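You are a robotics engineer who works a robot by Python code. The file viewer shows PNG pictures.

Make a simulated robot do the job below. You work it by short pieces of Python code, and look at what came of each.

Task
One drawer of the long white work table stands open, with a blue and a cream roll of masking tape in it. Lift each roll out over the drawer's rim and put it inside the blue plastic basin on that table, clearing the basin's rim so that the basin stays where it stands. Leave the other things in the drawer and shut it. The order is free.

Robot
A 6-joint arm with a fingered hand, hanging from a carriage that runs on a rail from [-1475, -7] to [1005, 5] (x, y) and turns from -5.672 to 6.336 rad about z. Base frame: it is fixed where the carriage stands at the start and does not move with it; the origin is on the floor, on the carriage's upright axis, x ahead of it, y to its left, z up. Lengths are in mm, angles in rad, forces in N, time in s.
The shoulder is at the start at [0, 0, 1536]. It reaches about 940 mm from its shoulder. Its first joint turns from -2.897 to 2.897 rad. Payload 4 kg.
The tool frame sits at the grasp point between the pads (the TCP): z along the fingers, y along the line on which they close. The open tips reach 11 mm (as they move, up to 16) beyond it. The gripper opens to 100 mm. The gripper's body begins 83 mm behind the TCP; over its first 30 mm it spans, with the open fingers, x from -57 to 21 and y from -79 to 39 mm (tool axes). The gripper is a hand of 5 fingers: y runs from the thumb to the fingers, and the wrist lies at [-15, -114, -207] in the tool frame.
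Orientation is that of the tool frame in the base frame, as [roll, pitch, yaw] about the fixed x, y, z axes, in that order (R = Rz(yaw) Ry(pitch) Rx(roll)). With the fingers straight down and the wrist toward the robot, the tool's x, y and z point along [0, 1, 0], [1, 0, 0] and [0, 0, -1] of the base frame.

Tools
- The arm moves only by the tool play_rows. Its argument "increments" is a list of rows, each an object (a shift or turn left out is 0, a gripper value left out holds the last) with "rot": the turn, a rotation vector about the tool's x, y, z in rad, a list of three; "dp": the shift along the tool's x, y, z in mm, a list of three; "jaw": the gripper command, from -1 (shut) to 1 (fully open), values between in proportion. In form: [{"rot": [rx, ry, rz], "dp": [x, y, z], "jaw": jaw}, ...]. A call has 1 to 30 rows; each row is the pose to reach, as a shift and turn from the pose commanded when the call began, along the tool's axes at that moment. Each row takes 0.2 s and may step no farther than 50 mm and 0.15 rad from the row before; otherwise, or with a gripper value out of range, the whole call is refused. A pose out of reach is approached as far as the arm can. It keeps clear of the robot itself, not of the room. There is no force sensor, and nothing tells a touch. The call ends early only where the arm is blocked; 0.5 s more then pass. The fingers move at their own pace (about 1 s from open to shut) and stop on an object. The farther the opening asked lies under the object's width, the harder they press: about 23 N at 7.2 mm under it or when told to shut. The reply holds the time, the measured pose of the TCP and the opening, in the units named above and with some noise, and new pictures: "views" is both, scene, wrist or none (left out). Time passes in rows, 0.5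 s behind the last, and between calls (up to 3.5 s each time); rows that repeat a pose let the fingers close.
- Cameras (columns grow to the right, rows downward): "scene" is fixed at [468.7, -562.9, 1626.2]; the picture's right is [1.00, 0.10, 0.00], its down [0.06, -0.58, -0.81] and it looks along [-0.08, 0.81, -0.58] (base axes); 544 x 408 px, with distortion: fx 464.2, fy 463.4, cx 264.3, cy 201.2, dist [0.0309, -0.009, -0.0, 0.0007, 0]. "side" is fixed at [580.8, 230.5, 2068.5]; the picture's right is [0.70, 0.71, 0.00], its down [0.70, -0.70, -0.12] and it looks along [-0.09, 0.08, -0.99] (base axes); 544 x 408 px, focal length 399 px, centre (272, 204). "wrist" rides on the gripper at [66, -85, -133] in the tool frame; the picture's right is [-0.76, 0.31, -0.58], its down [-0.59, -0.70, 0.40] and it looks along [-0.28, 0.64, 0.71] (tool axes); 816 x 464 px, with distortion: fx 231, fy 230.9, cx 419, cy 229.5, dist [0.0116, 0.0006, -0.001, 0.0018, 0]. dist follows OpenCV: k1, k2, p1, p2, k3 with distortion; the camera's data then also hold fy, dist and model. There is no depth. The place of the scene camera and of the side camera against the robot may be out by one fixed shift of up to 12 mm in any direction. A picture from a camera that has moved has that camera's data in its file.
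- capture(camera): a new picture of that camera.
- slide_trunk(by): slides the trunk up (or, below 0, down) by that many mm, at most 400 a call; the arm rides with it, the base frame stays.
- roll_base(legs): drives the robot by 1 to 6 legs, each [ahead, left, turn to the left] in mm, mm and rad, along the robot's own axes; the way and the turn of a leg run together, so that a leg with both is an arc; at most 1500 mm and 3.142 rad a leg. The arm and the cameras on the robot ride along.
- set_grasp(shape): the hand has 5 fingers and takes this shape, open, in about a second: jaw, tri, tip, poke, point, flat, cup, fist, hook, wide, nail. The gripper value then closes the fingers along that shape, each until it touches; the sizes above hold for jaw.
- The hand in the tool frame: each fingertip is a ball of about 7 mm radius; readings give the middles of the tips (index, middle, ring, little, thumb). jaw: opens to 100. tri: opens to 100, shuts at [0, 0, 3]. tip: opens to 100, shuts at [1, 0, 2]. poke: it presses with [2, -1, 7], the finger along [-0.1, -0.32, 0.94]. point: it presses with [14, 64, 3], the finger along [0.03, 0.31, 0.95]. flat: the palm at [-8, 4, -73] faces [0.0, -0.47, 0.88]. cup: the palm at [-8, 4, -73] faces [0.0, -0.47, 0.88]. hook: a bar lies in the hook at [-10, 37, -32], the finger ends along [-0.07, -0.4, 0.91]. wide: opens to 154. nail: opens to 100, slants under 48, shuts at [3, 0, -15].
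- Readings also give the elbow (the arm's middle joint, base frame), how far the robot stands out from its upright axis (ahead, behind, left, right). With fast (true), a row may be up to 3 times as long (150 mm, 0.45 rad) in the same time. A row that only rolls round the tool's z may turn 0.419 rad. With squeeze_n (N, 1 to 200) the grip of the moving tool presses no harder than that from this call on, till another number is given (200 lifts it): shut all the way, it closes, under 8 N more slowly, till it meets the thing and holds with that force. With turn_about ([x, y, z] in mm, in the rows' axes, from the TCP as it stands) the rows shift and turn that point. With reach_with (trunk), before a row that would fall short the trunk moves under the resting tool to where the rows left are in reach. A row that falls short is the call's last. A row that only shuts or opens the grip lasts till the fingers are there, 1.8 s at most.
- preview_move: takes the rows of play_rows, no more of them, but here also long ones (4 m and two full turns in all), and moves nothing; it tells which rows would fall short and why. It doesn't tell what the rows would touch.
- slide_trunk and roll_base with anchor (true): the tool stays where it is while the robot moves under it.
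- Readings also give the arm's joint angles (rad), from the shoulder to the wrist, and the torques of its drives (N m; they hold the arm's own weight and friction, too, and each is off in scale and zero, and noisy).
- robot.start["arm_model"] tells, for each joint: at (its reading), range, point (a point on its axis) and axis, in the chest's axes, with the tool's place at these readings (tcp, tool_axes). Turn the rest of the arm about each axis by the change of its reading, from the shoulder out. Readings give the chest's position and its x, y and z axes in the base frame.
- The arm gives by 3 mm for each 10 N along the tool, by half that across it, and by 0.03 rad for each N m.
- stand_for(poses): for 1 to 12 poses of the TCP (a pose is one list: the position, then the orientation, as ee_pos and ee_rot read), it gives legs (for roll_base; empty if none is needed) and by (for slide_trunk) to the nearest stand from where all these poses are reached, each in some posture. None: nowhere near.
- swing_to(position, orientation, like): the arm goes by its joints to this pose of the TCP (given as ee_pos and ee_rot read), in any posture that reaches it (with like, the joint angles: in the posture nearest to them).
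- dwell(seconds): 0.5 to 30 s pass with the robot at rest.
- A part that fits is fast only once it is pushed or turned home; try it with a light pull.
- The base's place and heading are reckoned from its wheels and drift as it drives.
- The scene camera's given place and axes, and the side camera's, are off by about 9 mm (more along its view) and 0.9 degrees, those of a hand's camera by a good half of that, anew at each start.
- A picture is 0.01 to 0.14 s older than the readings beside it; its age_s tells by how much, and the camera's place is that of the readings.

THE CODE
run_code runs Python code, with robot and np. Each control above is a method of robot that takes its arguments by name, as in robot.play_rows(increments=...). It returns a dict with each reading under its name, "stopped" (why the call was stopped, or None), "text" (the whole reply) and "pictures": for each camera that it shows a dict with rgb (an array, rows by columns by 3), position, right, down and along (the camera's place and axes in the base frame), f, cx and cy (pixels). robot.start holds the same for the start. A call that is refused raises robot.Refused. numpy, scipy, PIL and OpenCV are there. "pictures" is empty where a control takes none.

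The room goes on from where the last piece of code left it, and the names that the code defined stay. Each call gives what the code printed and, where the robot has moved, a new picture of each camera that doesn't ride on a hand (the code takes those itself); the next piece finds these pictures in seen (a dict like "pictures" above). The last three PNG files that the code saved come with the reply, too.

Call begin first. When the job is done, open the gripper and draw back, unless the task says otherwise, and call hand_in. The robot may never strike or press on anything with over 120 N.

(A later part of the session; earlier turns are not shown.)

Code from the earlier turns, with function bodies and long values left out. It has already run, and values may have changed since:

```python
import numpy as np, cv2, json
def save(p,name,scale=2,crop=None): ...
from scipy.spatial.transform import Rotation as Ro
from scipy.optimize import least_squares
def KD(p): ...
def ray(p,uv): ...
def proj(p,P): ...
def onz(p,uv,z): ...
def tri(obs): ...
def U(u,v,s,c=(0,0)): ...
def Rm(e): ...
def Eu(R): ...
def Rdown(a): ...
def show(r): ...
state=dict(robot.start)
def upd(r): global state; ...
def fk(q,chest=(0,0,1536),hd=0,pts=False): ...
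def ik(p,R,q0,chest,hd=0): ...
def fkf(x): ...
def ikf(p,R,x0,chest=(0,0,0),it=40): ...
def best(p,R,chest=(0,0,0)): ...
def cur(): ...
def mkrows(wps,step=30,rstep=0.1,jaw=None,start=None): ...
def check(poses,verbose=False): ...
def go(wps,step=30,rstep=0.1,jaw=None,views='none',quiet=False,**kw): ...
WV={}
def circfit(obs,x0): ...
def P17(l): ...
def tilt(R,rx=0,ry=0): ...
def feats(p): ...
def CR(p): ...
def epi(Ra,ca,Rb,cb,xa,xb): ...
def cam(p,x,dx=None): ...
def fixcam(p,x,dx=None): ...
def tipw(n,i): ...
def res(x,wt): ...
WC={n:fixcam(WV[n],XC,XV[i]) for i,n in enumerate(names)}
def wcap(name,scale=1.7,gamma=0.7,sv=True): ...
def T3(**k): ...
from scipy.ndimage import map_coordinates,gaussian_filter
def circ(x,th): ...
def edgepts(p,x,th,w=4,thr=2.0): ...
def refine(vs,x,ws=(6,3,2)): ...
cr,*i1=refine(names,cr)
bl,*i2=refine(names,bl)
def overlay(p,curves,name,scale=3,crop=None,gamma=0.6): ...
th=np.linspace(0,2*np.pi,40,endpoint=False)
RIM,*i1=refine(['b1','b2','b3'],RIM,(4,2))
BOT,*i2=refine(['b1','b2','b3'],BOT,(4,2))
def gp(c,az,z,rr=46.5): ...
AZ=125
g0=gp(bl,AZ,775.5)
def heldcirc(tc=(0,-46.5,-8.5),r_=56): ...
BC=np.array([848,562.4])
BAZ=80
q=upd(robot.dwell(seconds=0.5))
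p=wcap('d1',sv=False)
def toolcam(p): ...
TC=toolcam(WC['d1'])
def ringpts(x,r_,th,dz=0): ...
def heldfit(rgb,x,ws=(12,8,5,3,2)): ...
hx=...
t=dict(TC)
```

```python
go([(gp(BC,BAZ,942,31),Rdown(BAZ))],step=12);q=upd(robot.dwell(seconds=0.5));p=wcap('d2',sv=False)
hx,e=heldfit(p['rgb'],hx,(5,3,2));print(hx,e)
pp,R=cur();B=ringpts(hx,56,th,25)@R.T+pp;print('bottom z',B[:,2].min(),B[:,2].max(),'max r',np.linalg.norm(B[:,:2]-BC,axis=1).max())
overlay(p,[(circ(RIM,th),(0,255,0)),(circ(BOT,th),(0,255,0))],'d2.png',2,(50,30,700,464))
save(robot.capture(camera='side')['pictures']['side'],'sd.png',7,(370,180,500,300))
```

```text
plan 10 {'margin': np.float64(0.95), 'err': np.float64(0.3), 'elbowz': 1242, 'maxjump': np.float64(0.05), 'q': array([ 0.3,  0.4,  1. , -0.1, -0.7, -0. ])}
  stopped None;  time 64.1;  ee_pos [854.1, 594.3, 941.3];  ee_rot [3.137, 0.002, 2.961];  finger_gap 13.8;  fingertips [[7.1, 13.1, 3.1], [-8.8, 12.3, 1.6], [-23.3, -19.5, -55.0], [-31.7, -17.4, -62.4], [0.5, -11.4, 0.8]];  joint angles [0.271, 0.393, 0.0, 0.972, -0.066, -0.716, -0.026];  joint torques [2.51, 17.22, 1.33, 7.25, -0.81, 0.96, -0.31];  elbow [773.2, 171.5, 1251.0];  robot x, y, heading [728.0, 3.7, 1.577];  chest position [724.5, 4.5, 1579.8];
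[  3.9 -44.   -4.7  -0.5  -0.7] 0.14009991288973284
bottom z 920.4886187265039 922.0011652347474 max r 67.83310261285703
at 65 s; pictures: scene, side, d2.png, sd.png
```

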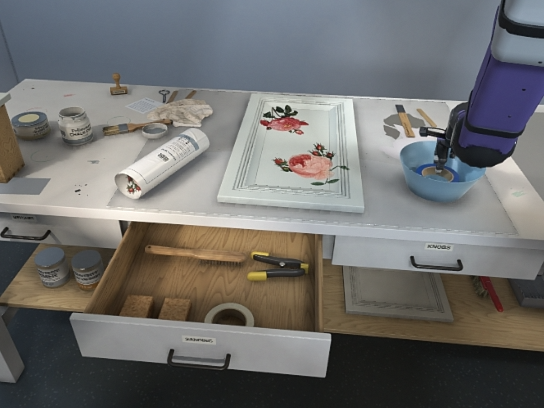

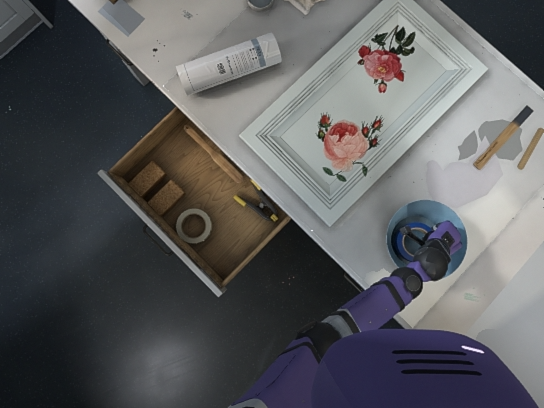

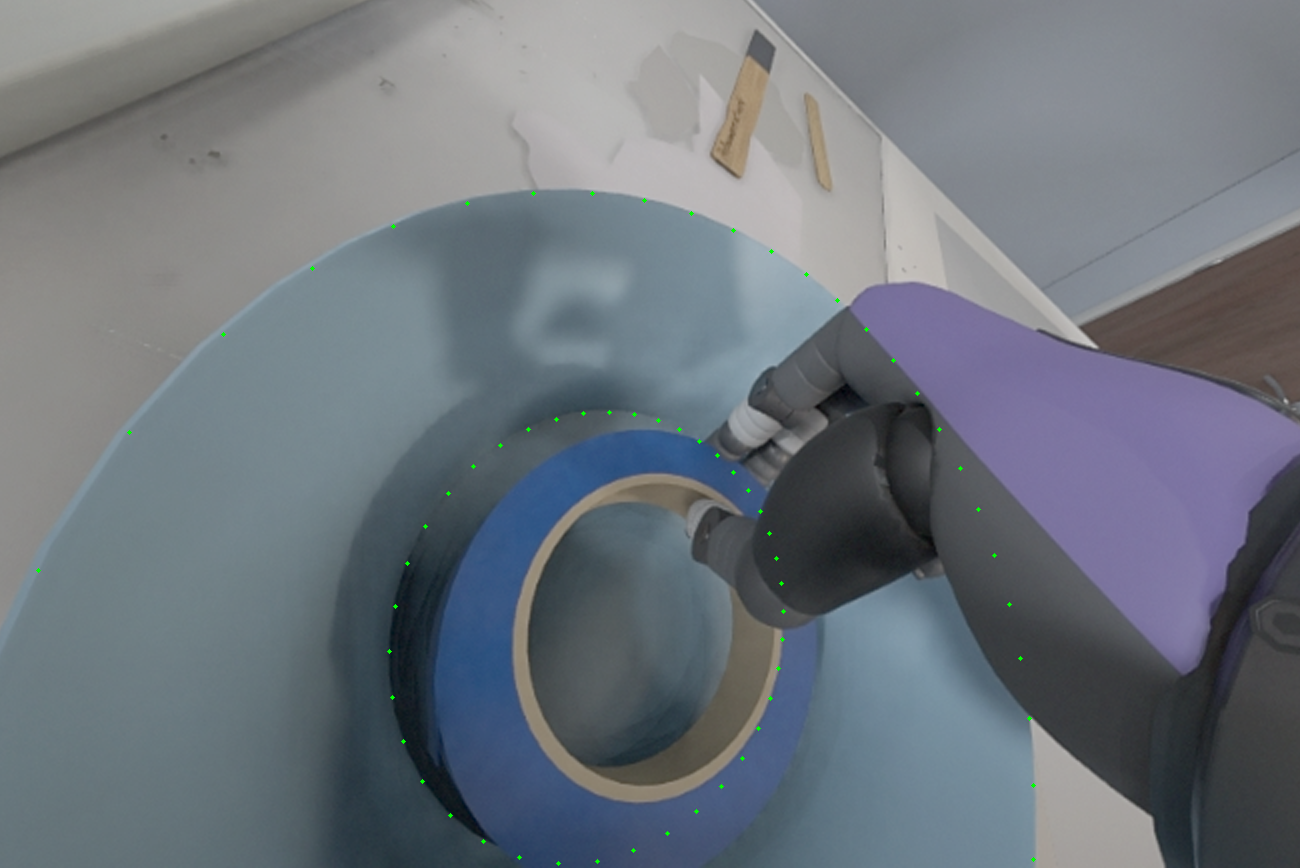

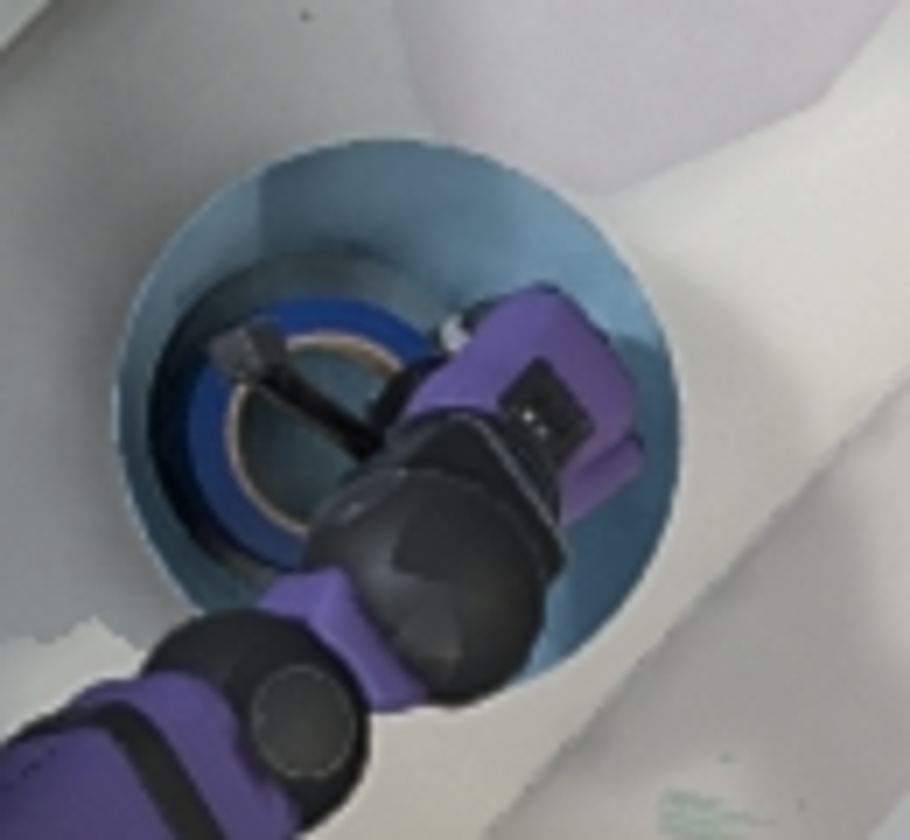

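```python
go([(gp(BC,BAZ,920,29),Rdown(BAZ))],step=5);p=wcap('d3',sv=False)
hx,e=heldfit(p['rgb'],hx,(5,3,2));print(hx,e)
q=upd(robot.play_rows(increments=[{'jaw':j} for j in (-0.7,-0.55,-0.42,-0.42,-0.42)]));show(q)
p=wcap('d4',sv=False)
hx,e=heldfit(p['rgb'],hx,(5,3,2));print(hx,e)
pp,R=cur();print('roll top centre',R@hx[:3]+pp)
overlay(p,[(circ(RIM,th),(0,255,0)),(circ(BOT,th),(0,255,0))],'d4.png',2,(50,30,700,464))
```

```text
plan 5 {'margin': np.float64(0.84), 'err': np.float64(0.1), 'elbowz': 1252, 'maxjump': np.float64(0.02), 'q': array([ 0.3,  0.4,  0.9, -0.1, -0.6, -0. ])}
  stopped None;  time 65.8;  ee_pos [853.5, 591.0, 922.9];  ee_rot [3.141, -0.002, 2.969];  finger_gap 13.7;  fingertips [[7.1, 13.1, 3.1], [-9.5, 13.2, 2.6], [-23.3, -19.5, -55.0], [-31.7, -17.4, -62.4], [-0.3, -10.9, 0.4]];  joint angles [0.276, 0.415, 0.0, 0.876, -0.077, -0.646, -0.031];  joint torques [1.87, 15.15, 1.82, 5.7, -0.95, 0.47, -0.22];  elbow [773.0, 183.2, 1255.9];  robot x, y, heading [728.0, 3.7, 1.577];  chest position [724.5, 4.5, 1579.9];
[  2.2 -43.9  -5.8   1.   -0.1] 0.16543871723249198
  stopped None;  time 67.5;  ee_pos [853.5, 590.7, 921.3];  ee_rot [-3.137, -0.004, 2.971];  finger_gap 30.1;  fingertips [[8.9, 22.1, 4.5], [-8.2, 20.8, 4.2], [-24.5, -17.6, -41.0], [-33.1, -17.0, -50.3], [0.8, -21.5, 3.2]];  joint angles [0.278, 0.417, 0.0, 0.869, -0.079, -0.644, -0.031];  joint torques [1.38, 16.58, 1.85, 6.47, -0.95, 0.84, -0.24];  elbow [773.0, 183.2, 1255.9];  robot x, y, heading [728.0, 3.7, 1.577];  chest position [724.5, 4.5, 1579.8];
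[  2.4 -43.3  -7.7  -0.1   0.1] 0.1885330160699341
roll top centre [843.8 548.5 929.2]
at 68 s; pictures: scene, side, d4.png
```

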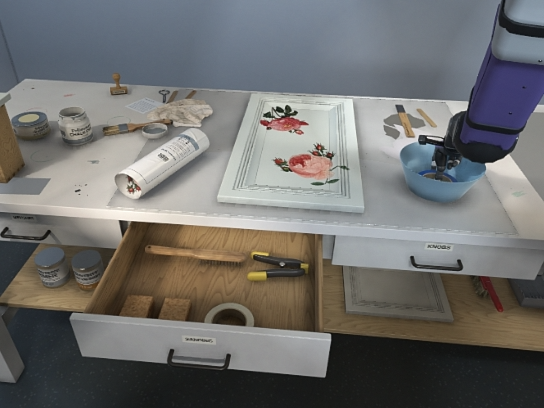

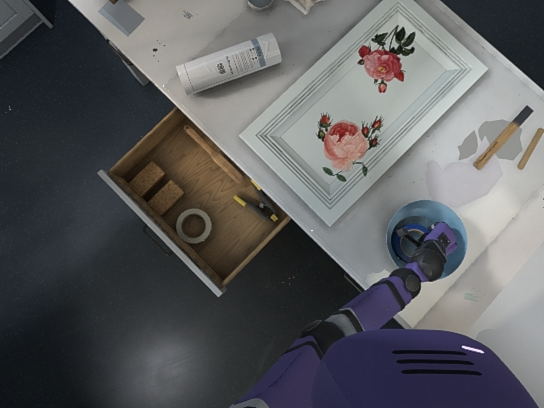

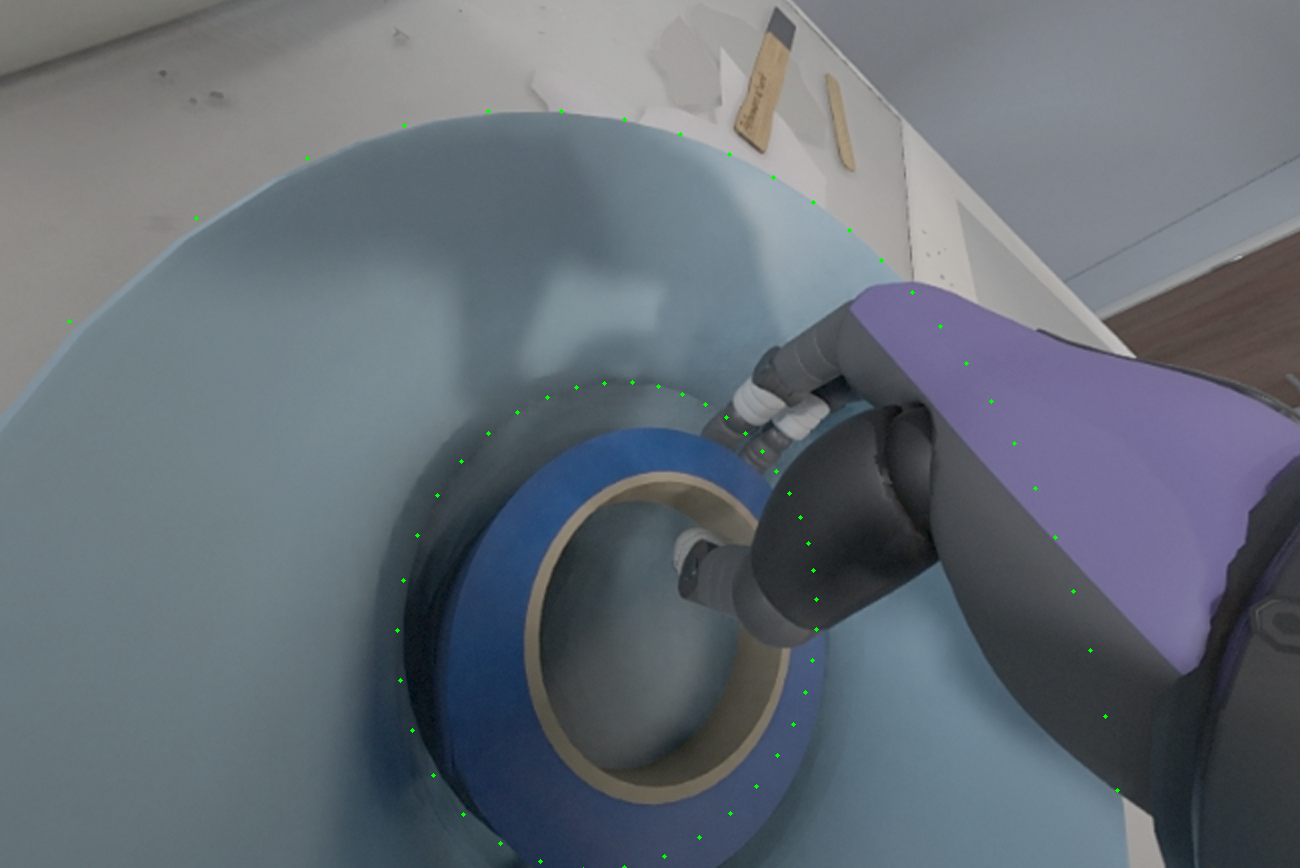

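```python
go([(gp(BC,BAZ,945,29),Rdown(BAZ))],step=8,quiet=True)
go([(gp(BC,BAZ,1050,29),Rdown(BAZ))],step=25,quiet=True);wcap('e1',sv=False)
go([((900,560,1080),Rdown(75))],quiet=True);p=wcap('e2',sv=False)
go([((790,540,1080),Rdown(88))],quiet=True);wcap('e3',sv=False)
RIM2,*i1=refine(['e1','e2','e3'],RIM,(5,3,2));print(RIM,RIM2,i1)
B2,*i1=refine(['e1','e2','e3'],[844,548.5,929,55.8],(4,2));print(B2,i1)
overlay(p,[(circ(RIM,th),(0,255,0)),(circ(B2,th),(255,0,0))],'e2.png',2.5,(50,130,550,464))
```

```text
[847.7 562.4 983.  110.1] [847.3 563.2 983.5 109.7] [117, np.float64(0.2953298964567779)]
[843.9 547.  926.5  56.3] [136, np.float64(0.34071289508121083)]
at 72 s; pictures: scene, side, e2.png
```

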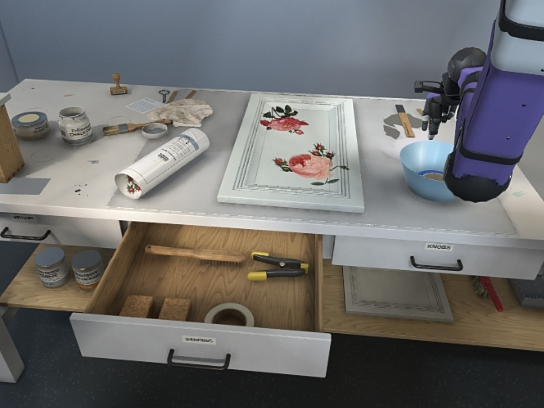

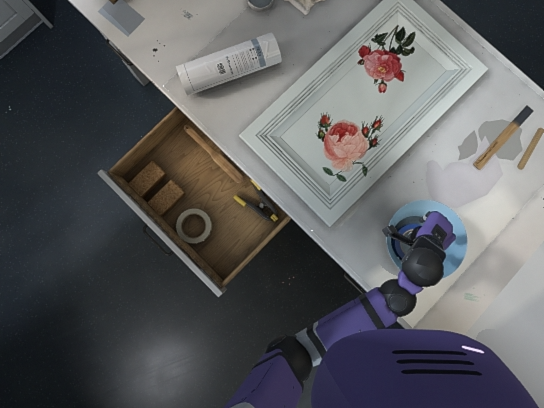

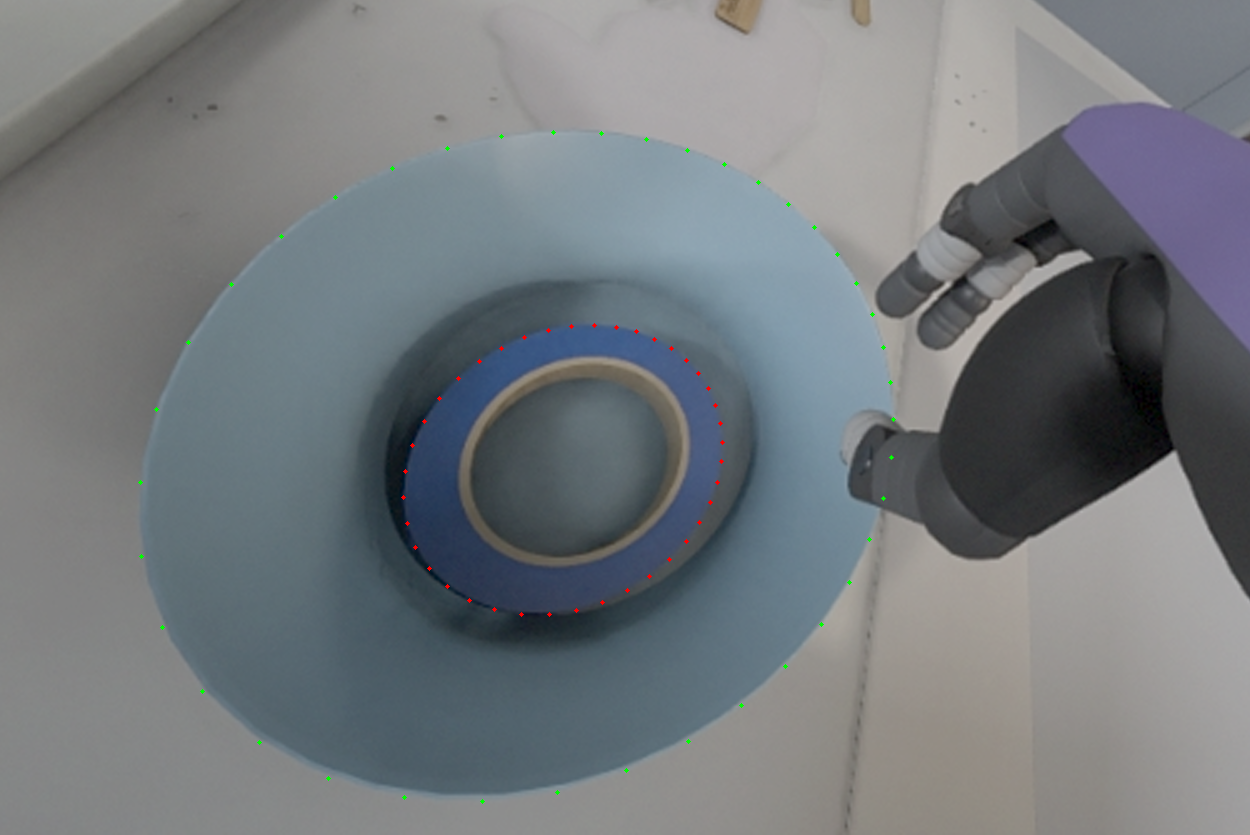

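```python
AZ=130
go([((560,420,1050),Rdown(112)),(gp(cr,AZ,980),Rdown(AZ))],step=40,jaw=-0.1)
go([(gp(cr,AZ,810),Rdown(AZ))],step=25);q=upd(robot.dwell(seconds=0.5));p=wcap('f1',sv=False)
overlay(p,[(circ(cr,th),(255,0,0))],'f1.png',2.5,(150,100,650,464))
```

```text
plan 17 {'margin': np.float64(0.6), 'err': np.float64(0.0), 'elbowz': 1207, 'maxjump': np.float64(0.15), 'q': array([-1.5,  0. ,  1.6,  0.9, -1. , -0.1])}
  stopped None;  time 76.2;  ee_pos [306.2, 163.5, 979.2];  ee_rot [-3.138, 0.007, -2.44];  finger_gap 43.8;  fingertips [[9.3, 29.9, 3.6], [-8.0, 29.4, 4.4], [-24.5, -17.6, -41.0], [-33.0, -16.2, -49.1], [-0.6, -30.2, 3.5]];  joint angles [-1.499, 0.003, 0.0, 1.618, 0.862, -0.962, -0.075];  joint torques [2.17, 8.89, 1.61, 6.82, -1.0, 0.73, -0.15];  elbow [685.7, 4.1, 1210.2];  robot x, y, heading [728.0, 3.7, 1.577];  chest position [724.6, 4.5, 1579.8];
plan 7 {'margin': np.float64(0.69), 'err': np.float64(0.0), 'elbowz': 1209, 'maxjump': np.float64(0.16), 'q': array([-1.4,  0.1,  0.9,  0.5, -0.5,  0.4])}
  stopped None;  time 78.0;  ee_pos [302.8, 161.1, 810.2];  ee_rot [3.138, -0.008, -2.448];  finger_gap 43.8;  fingertips [[9.3, 29.9, 3.6], [-8.0, 29.4, 4.4], [-24.5, -17.6, -41.0], [-33.0, -16.2, -49.1], [-0.6, -30.2, 3.5]];  joint angles [-1.433, 0.154, 0.0, 0.857, 0.468, -0.452, 0.419];  joint torques [1.83, 10.59, 1.44, 5.5, -0.36, 0.74, -0.26];  elbow [634.3, 15.5, 1218.4];  robot x, y, heading [728.0, 3.7, 1.577];  chest position [724.5, 4.5, 1579.9];
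at 78 s; pictures: scene, side, f1.png
```

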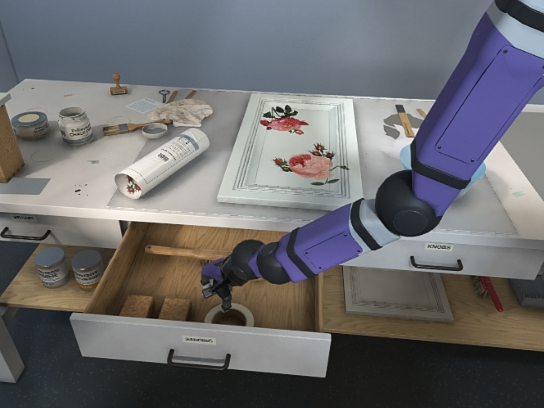

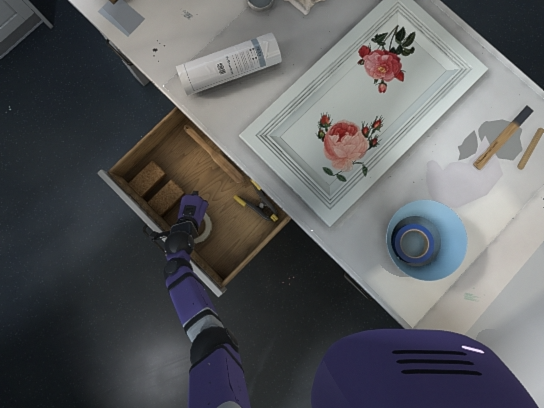

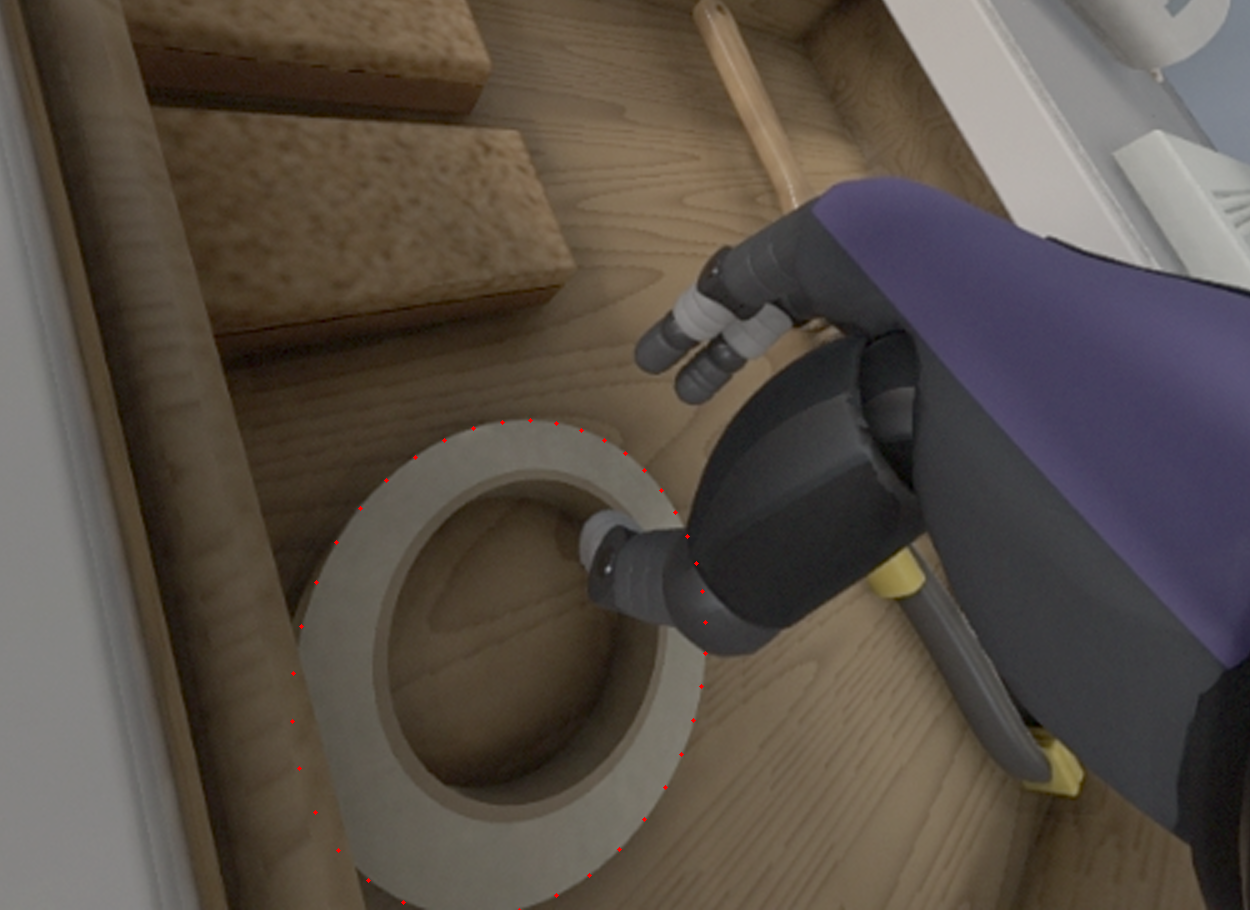

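```python
g0=gp(cr,AZ,774,45.5)
go([(g0,Rdown(AZ))],step=9)
q=upd(robot.play_rows(increments=[{'jaw':j} for j in (-0.3,-0.45,-0.6,-0.75,-1,-1)]));show(q)
p=wcap('f2',sv=False);print(heldfit(p['rgb'],[0,-45,-8,0,0],(6,4,3,2)))
go([(g0+[0,2,12],Rdown(AZ)),(g0+[0,14,40],Rdown(AZ))],step=7);p=wcap('f3',sv=False)
hx,e=heldfit(p['rgb'],[0,-45,-8,0,0],(6,4,3,2));print(hx,e)
def heldview(p,hx,name):
    t=dict(TC);t['rgb']=p['rgb'];overlay(t,[(ringpts(hx,56,th),(255,0,0)),(ringpts(hx,38,th),(255,0,0)),(ringpts(hx,38,th,25),(0,255,0))],name,2.5,(150,100,650,464))
heldview(p,hx,'f3.png')
```

```text
plan 5 {'margin': np.float64(0.45), 'err': np.float64(0.3), 'elbowz': 1220, 'maxjump': np.float64(0.11), 'q': array([-1.4,  0.3,  0.5,  0.4, -0.2,  0.5])}
  stopped None;  time 79.8;  ee_pos [304.6, 163.1, 774.7];  ee_rot [-3.141, 0.002, -2.442];  finger_gap 43.8;  fingertips [[9.3, 29.9, 3.6], [-8.0, 29.4, 4.4], [-24.5, -17.6, -41.0], [-33.0, -16.2, -49.1], [-0.6, -30.2, 3.5]];  joint angles [-1.417, 0.298, 0.0, 0.482, 0.422, -0.244, 0.504];  joint torques [1.35, 12.28, 1.77, 4.62, -0.18, 0.69, -0.24];  elbow [581.0, 27.6, 1235.0];  robot x, y, heading [728.0, 3.7, 1.577];  chest position [724.5, 4.5, 1579.8];
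  stopped None;  time 83.2;  ee_pos [304.4, 162.9, 774.8];  ee_rot [-3.141, 0.004, -2.442];  finger_gap 14.0;  fingertips [[9.5, 12.3, 2.9], [-9.1, 14.1, 2.3], [-22.9, -19.6, -51.8], [-32.3, -17.9, -61.1], [1.0, -11.3, 2.3]];  joint angles [-1.419, 0.298, 0.0, 0.482, 0.422, -0.244, 0.504];  joint torques [1.58, 12.59, 1.54, 4.63, -0.12, 0.68, -0.21];  elbow [581.0, 27.6, 1235.0];  robot x, y, heading [728.0, 3.7, 1.577];  chest position [724.5, 4.5, 1579.8];
(array([  0.3, -44.4,  -7.5,   0.5,   0.8]), np.float64(0.12393263257735222))
plan 7 {'margin': np.float64(0.54), 'err': np.float64(0.2), 'elbowz': 1218, 'maxjump': np.float64(0.09), 'q': array([-1.4,  0.1,  0.9,  0.4, -0.5,  0.4])}
  stopped None;  time 85.1;  ee_pos [305.3, 177.3, 814.5];  ee_rot [3.14, 0.004, -2.442];  finger_gap 13.6;  fingertips [[9.5, 12.3, 2.9], [-9.1, 14.1, 2.3], [-22.7, -19.8, -54.4], [-31.7, -17.1, -63.7], [1.0, -11.3, 2.3]];  joint angles [-1.381, 0.148, 0.0, 0.88, 0.438, -0.459, 0.372];  joint torques [1.29, 11.45, 1.56, 5.47, -0.34, 0.89, -0.17];  elbow [634.1, 20.8, 1217.7];  robot x, y, heading [728.0, 3.7, 1.577];  chest position [724.5, 4.5, 1579.8];
[ -0.6 -44.9  -5.6  -4.4   1.5] 0.20329541582034472
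at 85 s; pictures: scene, side, f3.png
```

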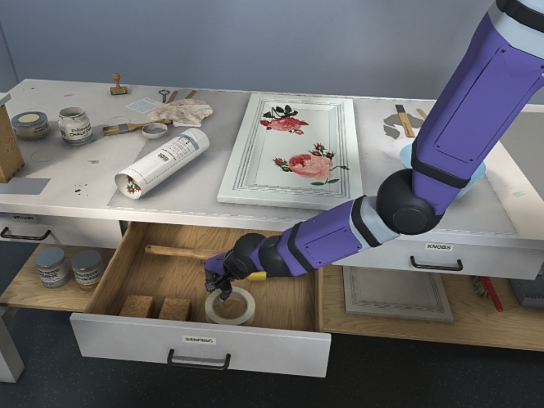

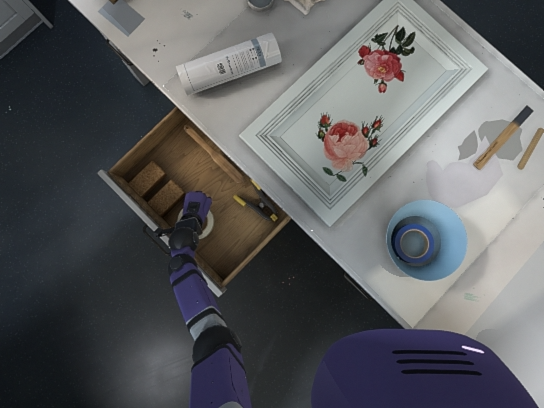

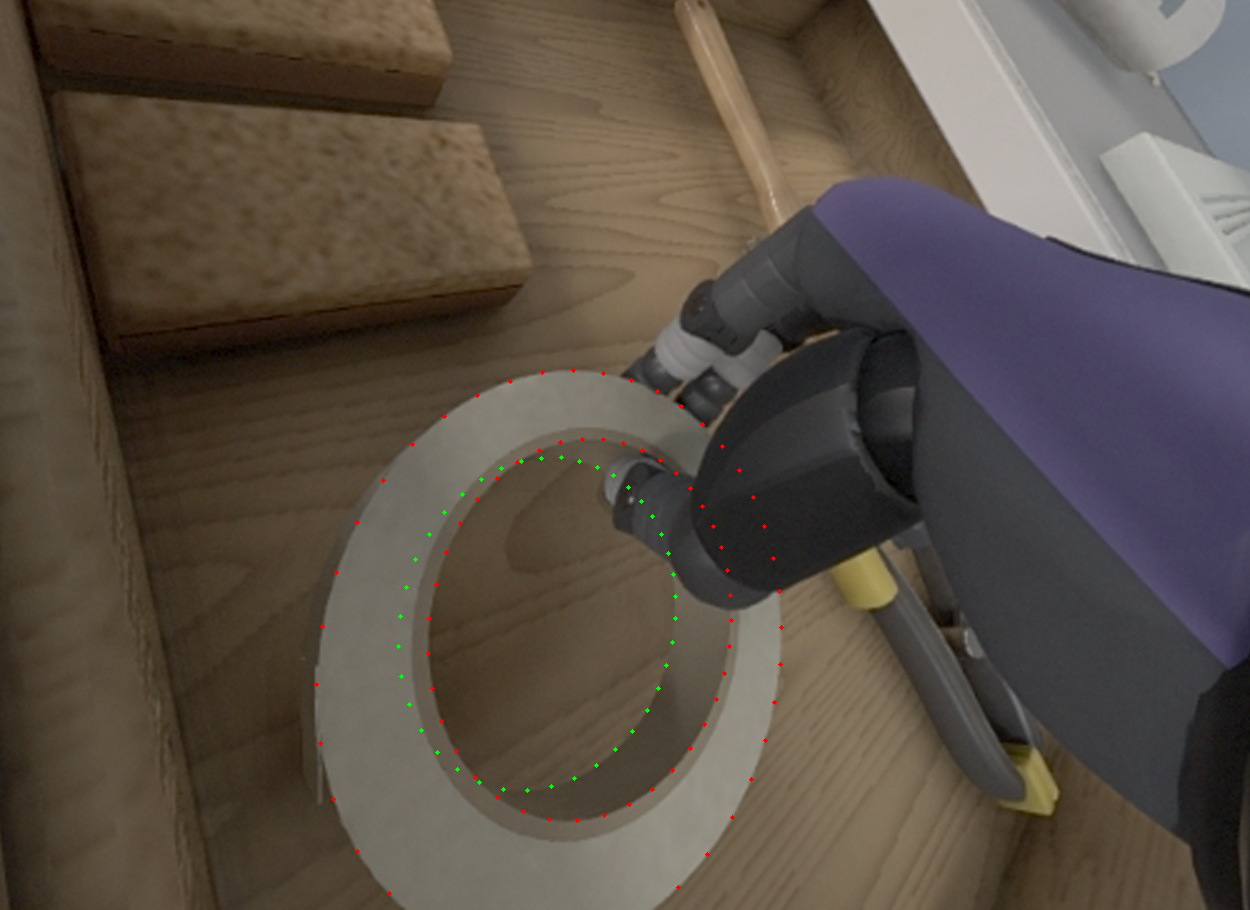

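```python
go([(g0+[5,25,130],Rdown(AZ)),((350,230,1010),Rdown(AZ))],step=20)
p=wcap('f4',sv=False);hx,e=heldfit(p['rgb'],hx,(6,4,3,2));print(hx,e)
assert state['finger_gap']>8 and abs(hx[3])<20
go([((560,420,1050),Rdown(110)),((740,540,1055),Rdown(90)),(gp(BC,BAZ,1050,32),Rdown(BAZ))],step=25)
q=upd(robot.dwell(seconds=0.5));p=wcap('g1',sv=False);hx,e=heldfit(p['rgb'],hx,(8,5,3,2));print(hx,e);heldview(p,hx,'g1.png')
```

```text
plan 12 {'margin': np.float64(0.77), 'err': np.float64(0.0), 'elbowz': 1207, 'maxjump': np.float64(0.13), 'q': array([-1.2, -0.1,  1.8,  0.7, -1. , -0.2])}
  stopped None;  time 87.9;  ee_pos [349.6, 230.7, 1009.3];  ee_rot [-3.136, -0.006, -2.44];  finger_gap 13.6;  fingertips [[5.9, 13.2, 3.5], [-9.1, 14.1, 2.3], [-22.7, -19.8, -54.4], [-31.7, -17.1, -63.7], [-2.2, -11.9, 1.6]];  joint angles [-1.227, -0.075, 0.0, 1.794, 0.651, -1.056, -0.145];  joint torques [1.51, 8.67, 1.7, 7.36, -0.94, 0.9, -0.3];  elbow [717.6, 7.8, 1206.0];  robot x, y, heading [728.0, 3.7, 1.577];  chest position [724.5, 4.4, 1579.8];
[  1.2 -47.   -6.1 -27.2 -14.2] 0.5082163137382424
Traceback (most recent call last):
  File "code26", line 4, in <module>
    assert state['finger_gap']>8 and abs(hx[3])<20
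           ^^^^^^^^^^^^^^^^^^^^^^^^^^^^^^^^^^^^^^^
AssertionError
at 88 s; pictures: scene, side
```

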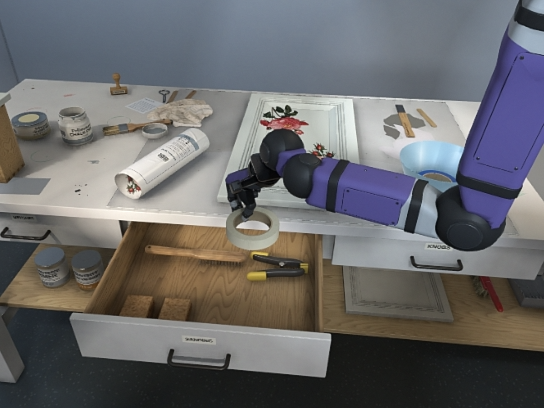

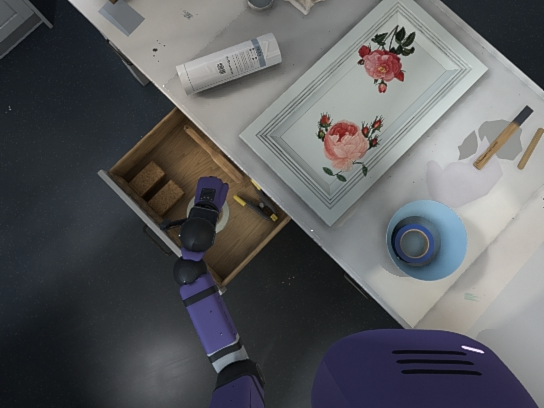

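```python
heldview(WC['f4'],hx,'f4.png')
best_=sorted([heldfit(WC['f4']['rgb'],[x0,-45,-6,r0,0],(6,4,3,2)) for x0 in (-3,0,4,8) for r0 in (0,-10)],key=lambda t:t[1])
for b in best_: print(b)
hx=best_[0][0];heldview(WC['f4'],hx,'f4b.png')
save(seen['scene'],'sc.png',8,(200,150,310,270))
```

```text
(array([  0. , -44.4,  -6. ,  -2.7,  -0.6]), np.float64(0.20066262266988089))
(array([  0. , -44.4,  -5.9,  -2.9,  -0.6]), np.float64(0.21739491935340183))
(array([  9.4, -42. ,   4.4,   1.1,  -2.2]), np.float64(0.2912170640271433))
(array([ 10.4, -35.1,  22.7,   1.8,   1.4]), np.float64(0.30180714196346636))
(array([  0.8, -47.2,  -6.4, -19.7,  -4.2]), np.float64(0.4215788666999648))
(array([  0.9, -47.1,  -6.5, -17. ,  -3. ]), np.float64(0.4415393815465787))
(array([  1. , -47.4,  -6.4, -28.3, -12.6]), np.float64(0.46859044407195816))
(array([  1.1, -47.8,  -6.4, -30.9, -13. ]), np.float64(0.48290338447696934))
at 88 s; pictures: f4.png, f4b.png, sc.png
```

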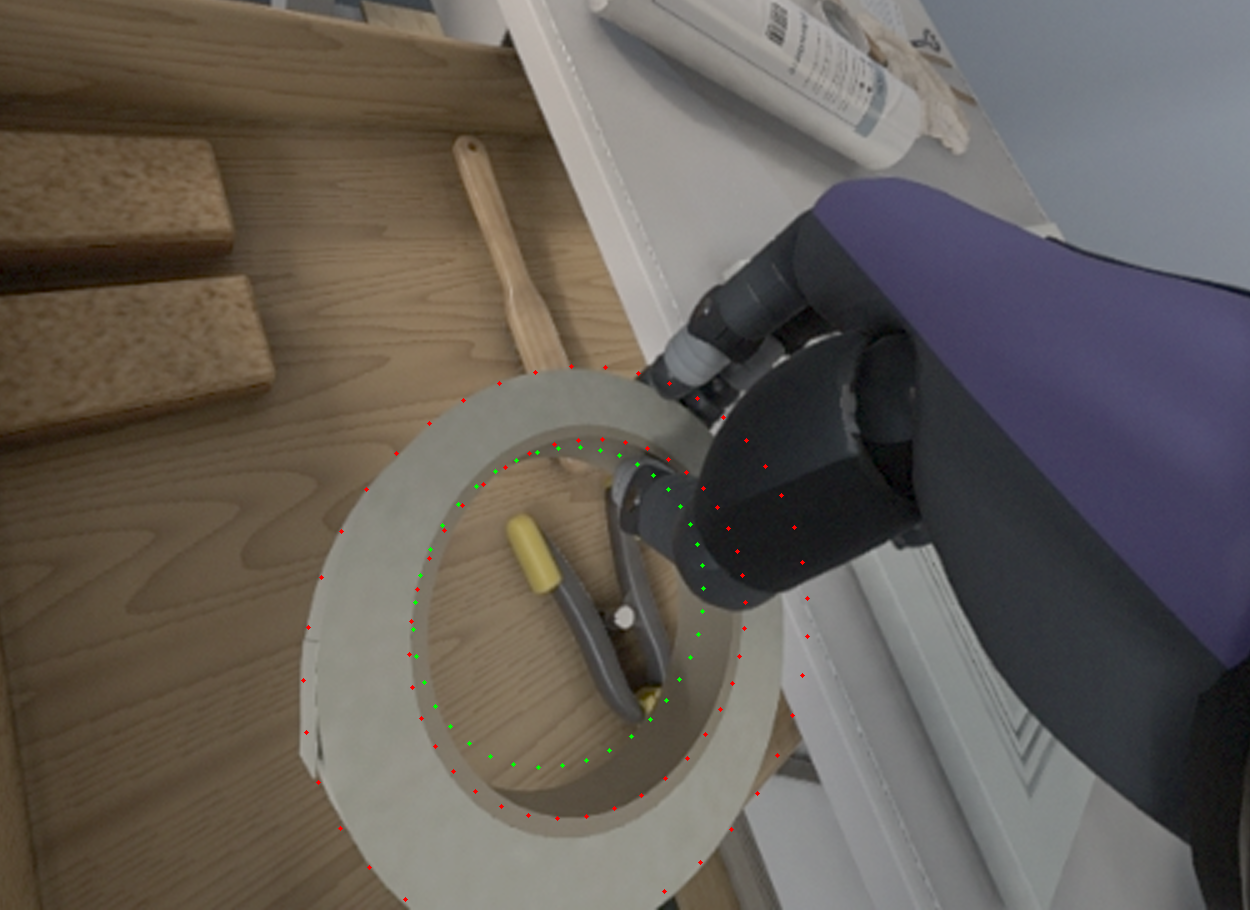

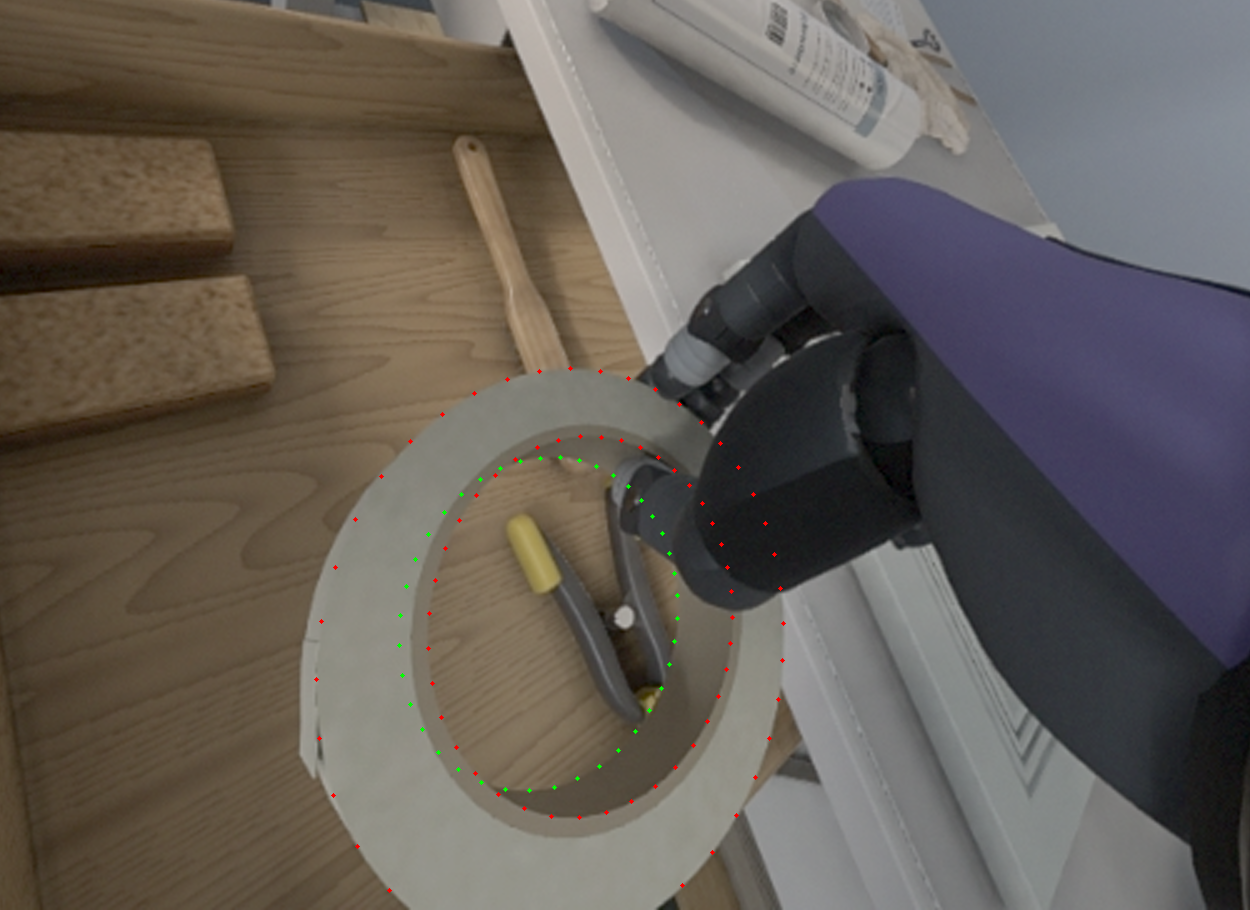

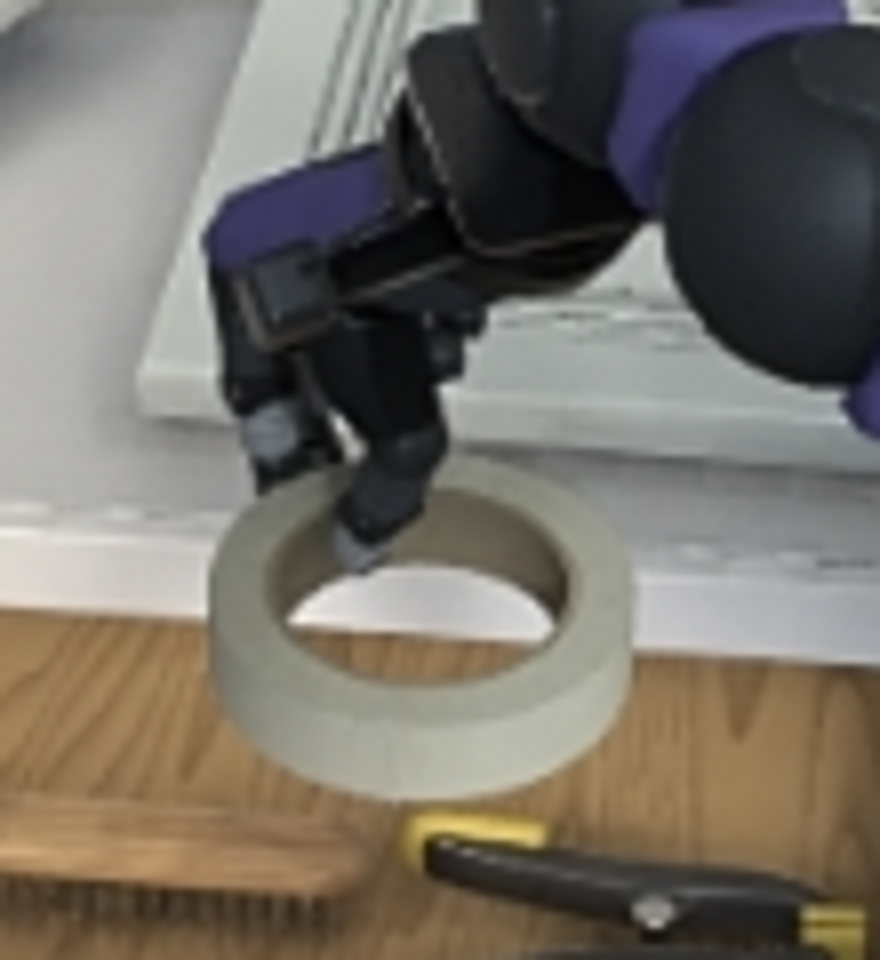

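```python
def hfit(p,hx): return min([heldfit(p['rgb'],np.array(hx)+[dx,0,0,0,0],ws) for dx in (-3,0,3) for ws in ((3,2,2),(5,3,2))],key=lambda t:t[1])
go([((560,420,1050),Rdown(110)),((740,540,1055),Rdown(90)),(gp(BC,BAZ,1050,32),Rdown(BAZ))],step=25)
q=upd(robot.dwell(seconds=0.5));p=wcap('g1',sv=False);hx,e=hfit(p,hx);print(hx,e);heldview(p,hx,'g1.png')
```

```text
plan 27 {'margin': np.float64(0.62), 'err': np.float64(0.0), 'elbowz': 1207, 'maxjump': np.float64(0.08), 'q': array([ 0.3,  0.3,  1.4, -0.1, -1.1,  0. ])}
  stopped None;  time 93.7;  ee_pos [855.2, 592.3, 1047.9];  ee_rot [3.135, 0.0, 2.965];  finger_gap 9.9;  fingertips [[7.4, 11.2, 3.4], [-6.8, 13.2, 2.7], [-22.7, -19.8, -54.4], [-31.7, -17.1, -63.7], [1.3, -13.1, 1.7]];  joint angles [0.283, 0.344, 0.0, 1.379, -0.126, -1.07, 0.028];  joint torques [0.96, 16.22, 1.86, 8.18, -0.77, 1.01, -0.23];  elbow [768.3, 155.6, 1242.9];  robot x, y, heading [728.0, 3.7, 1.577];  chest position [724.4, 4.4, 1579.8];
[  2.8 -45.9  -3.6  -6.6   1.4] 0.16876717988147333
at 94 s; pictures: scene, side, g1.png
```

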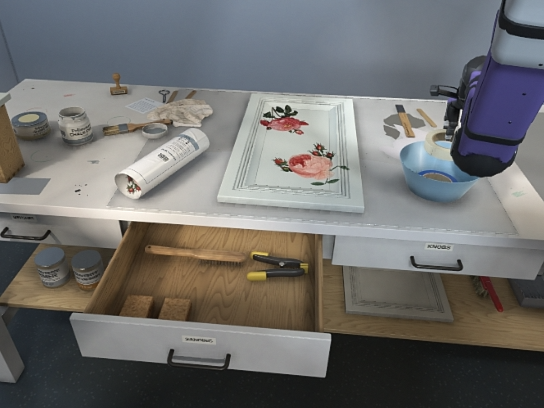

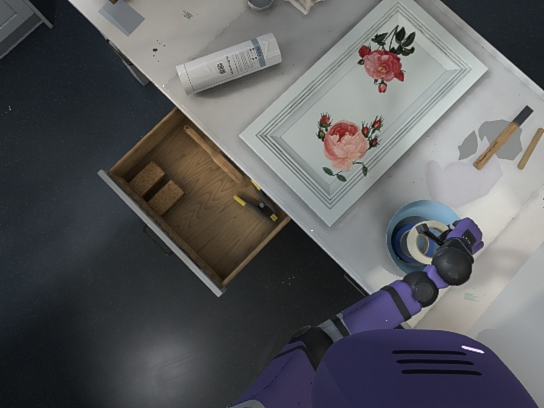

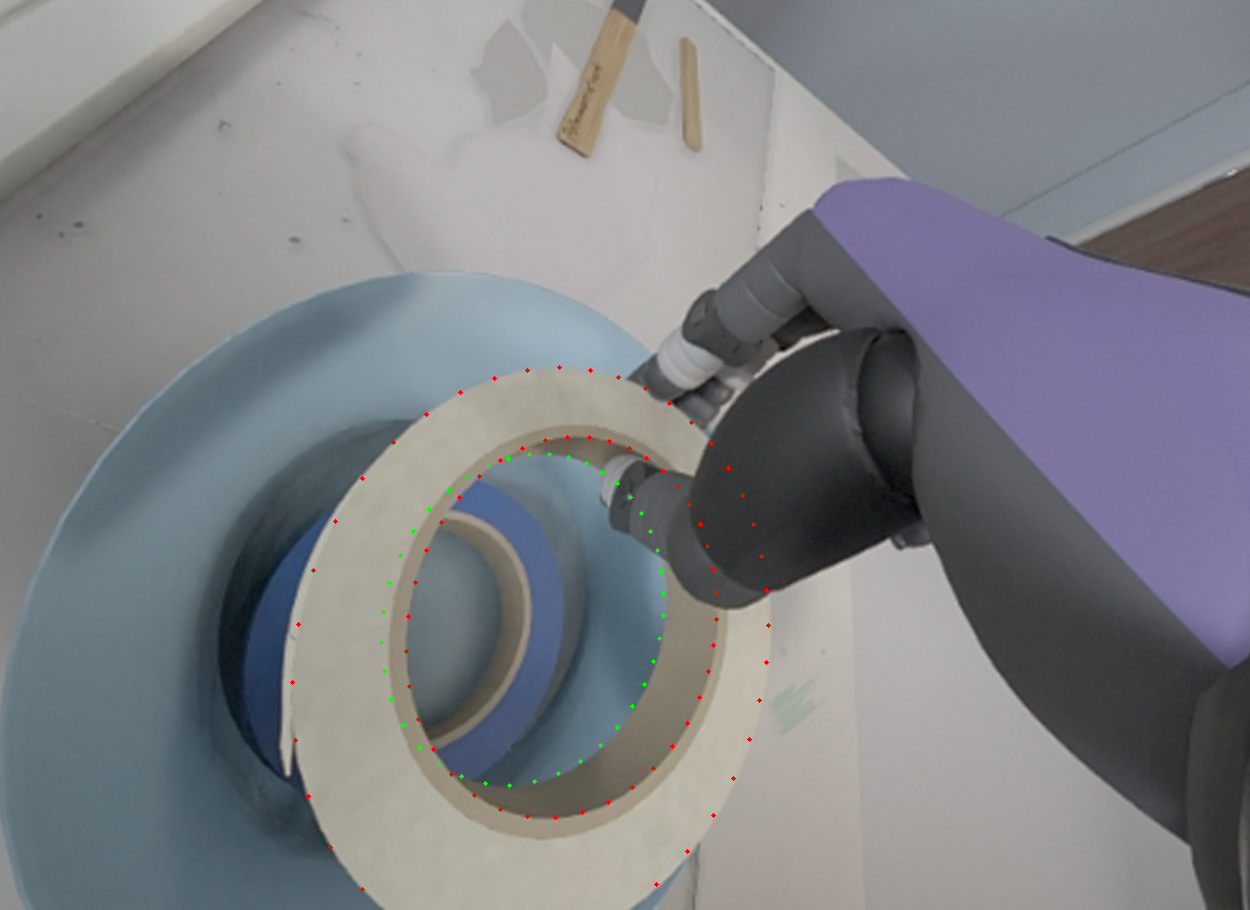

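```python
go([((854.5,591.5,966),Rdown(BAZ))],step=12);q=upd(robot.dwell(seconds=0.5));p=wcap('g2',sv=False)
hx,e=hfit(p,hx);print(hx,e)
pp,R=cur();B=ringpts(hx,56,th,25)@R.T+pp;print('bottom centre',B.mean(0),B[:,2].min(),B[:,2].max())
heldview(p,hx,'g2.png')
```

```text
plan 7 {'margin': np.float64(0.97), 'err': np.float64(0.3), 'elbowz': 1242, 'maxjump': np.float64(0.05), 'q': array([ 0.3,  0.4,  1.1, -0.1, -0.8, -0. ])}
  stopped None;  time 96.0;  ee_pos [854.8, 590.6, 966.2];  ee_rot [-3.14, -0.003, 2.966];  finger_gap 9.5;  fingertips [[9.2, 11.3, 3.1], [-8.0, 12.3, 2.7], [-22.7, -19.8, -54.4], [-31.7, -17.1, -63.7], [1.3, -13.1, 1.7]];  joint angles [0.276, 0.365, 0.0, 1.096, -0.087, -0.819, -0.01];  joint torques [1.46, 16.08, 1.65, 7.64, -0.77, 0.77, -0.11];  elbow [770.5, 163.7, 1248.0];  robot x, y, heading [728.0, 3.7, 1.577];  chest position [724.5, 4.5, 1579.9];
[  1.9 -45.8  -3.9  -6.    1. ] 0.2097464938162541
bottom centre [844.4 548.3 943.5] 940.1789314529475 946.8887020778152
at 96 s; pictures: scene, side, g2.png
```

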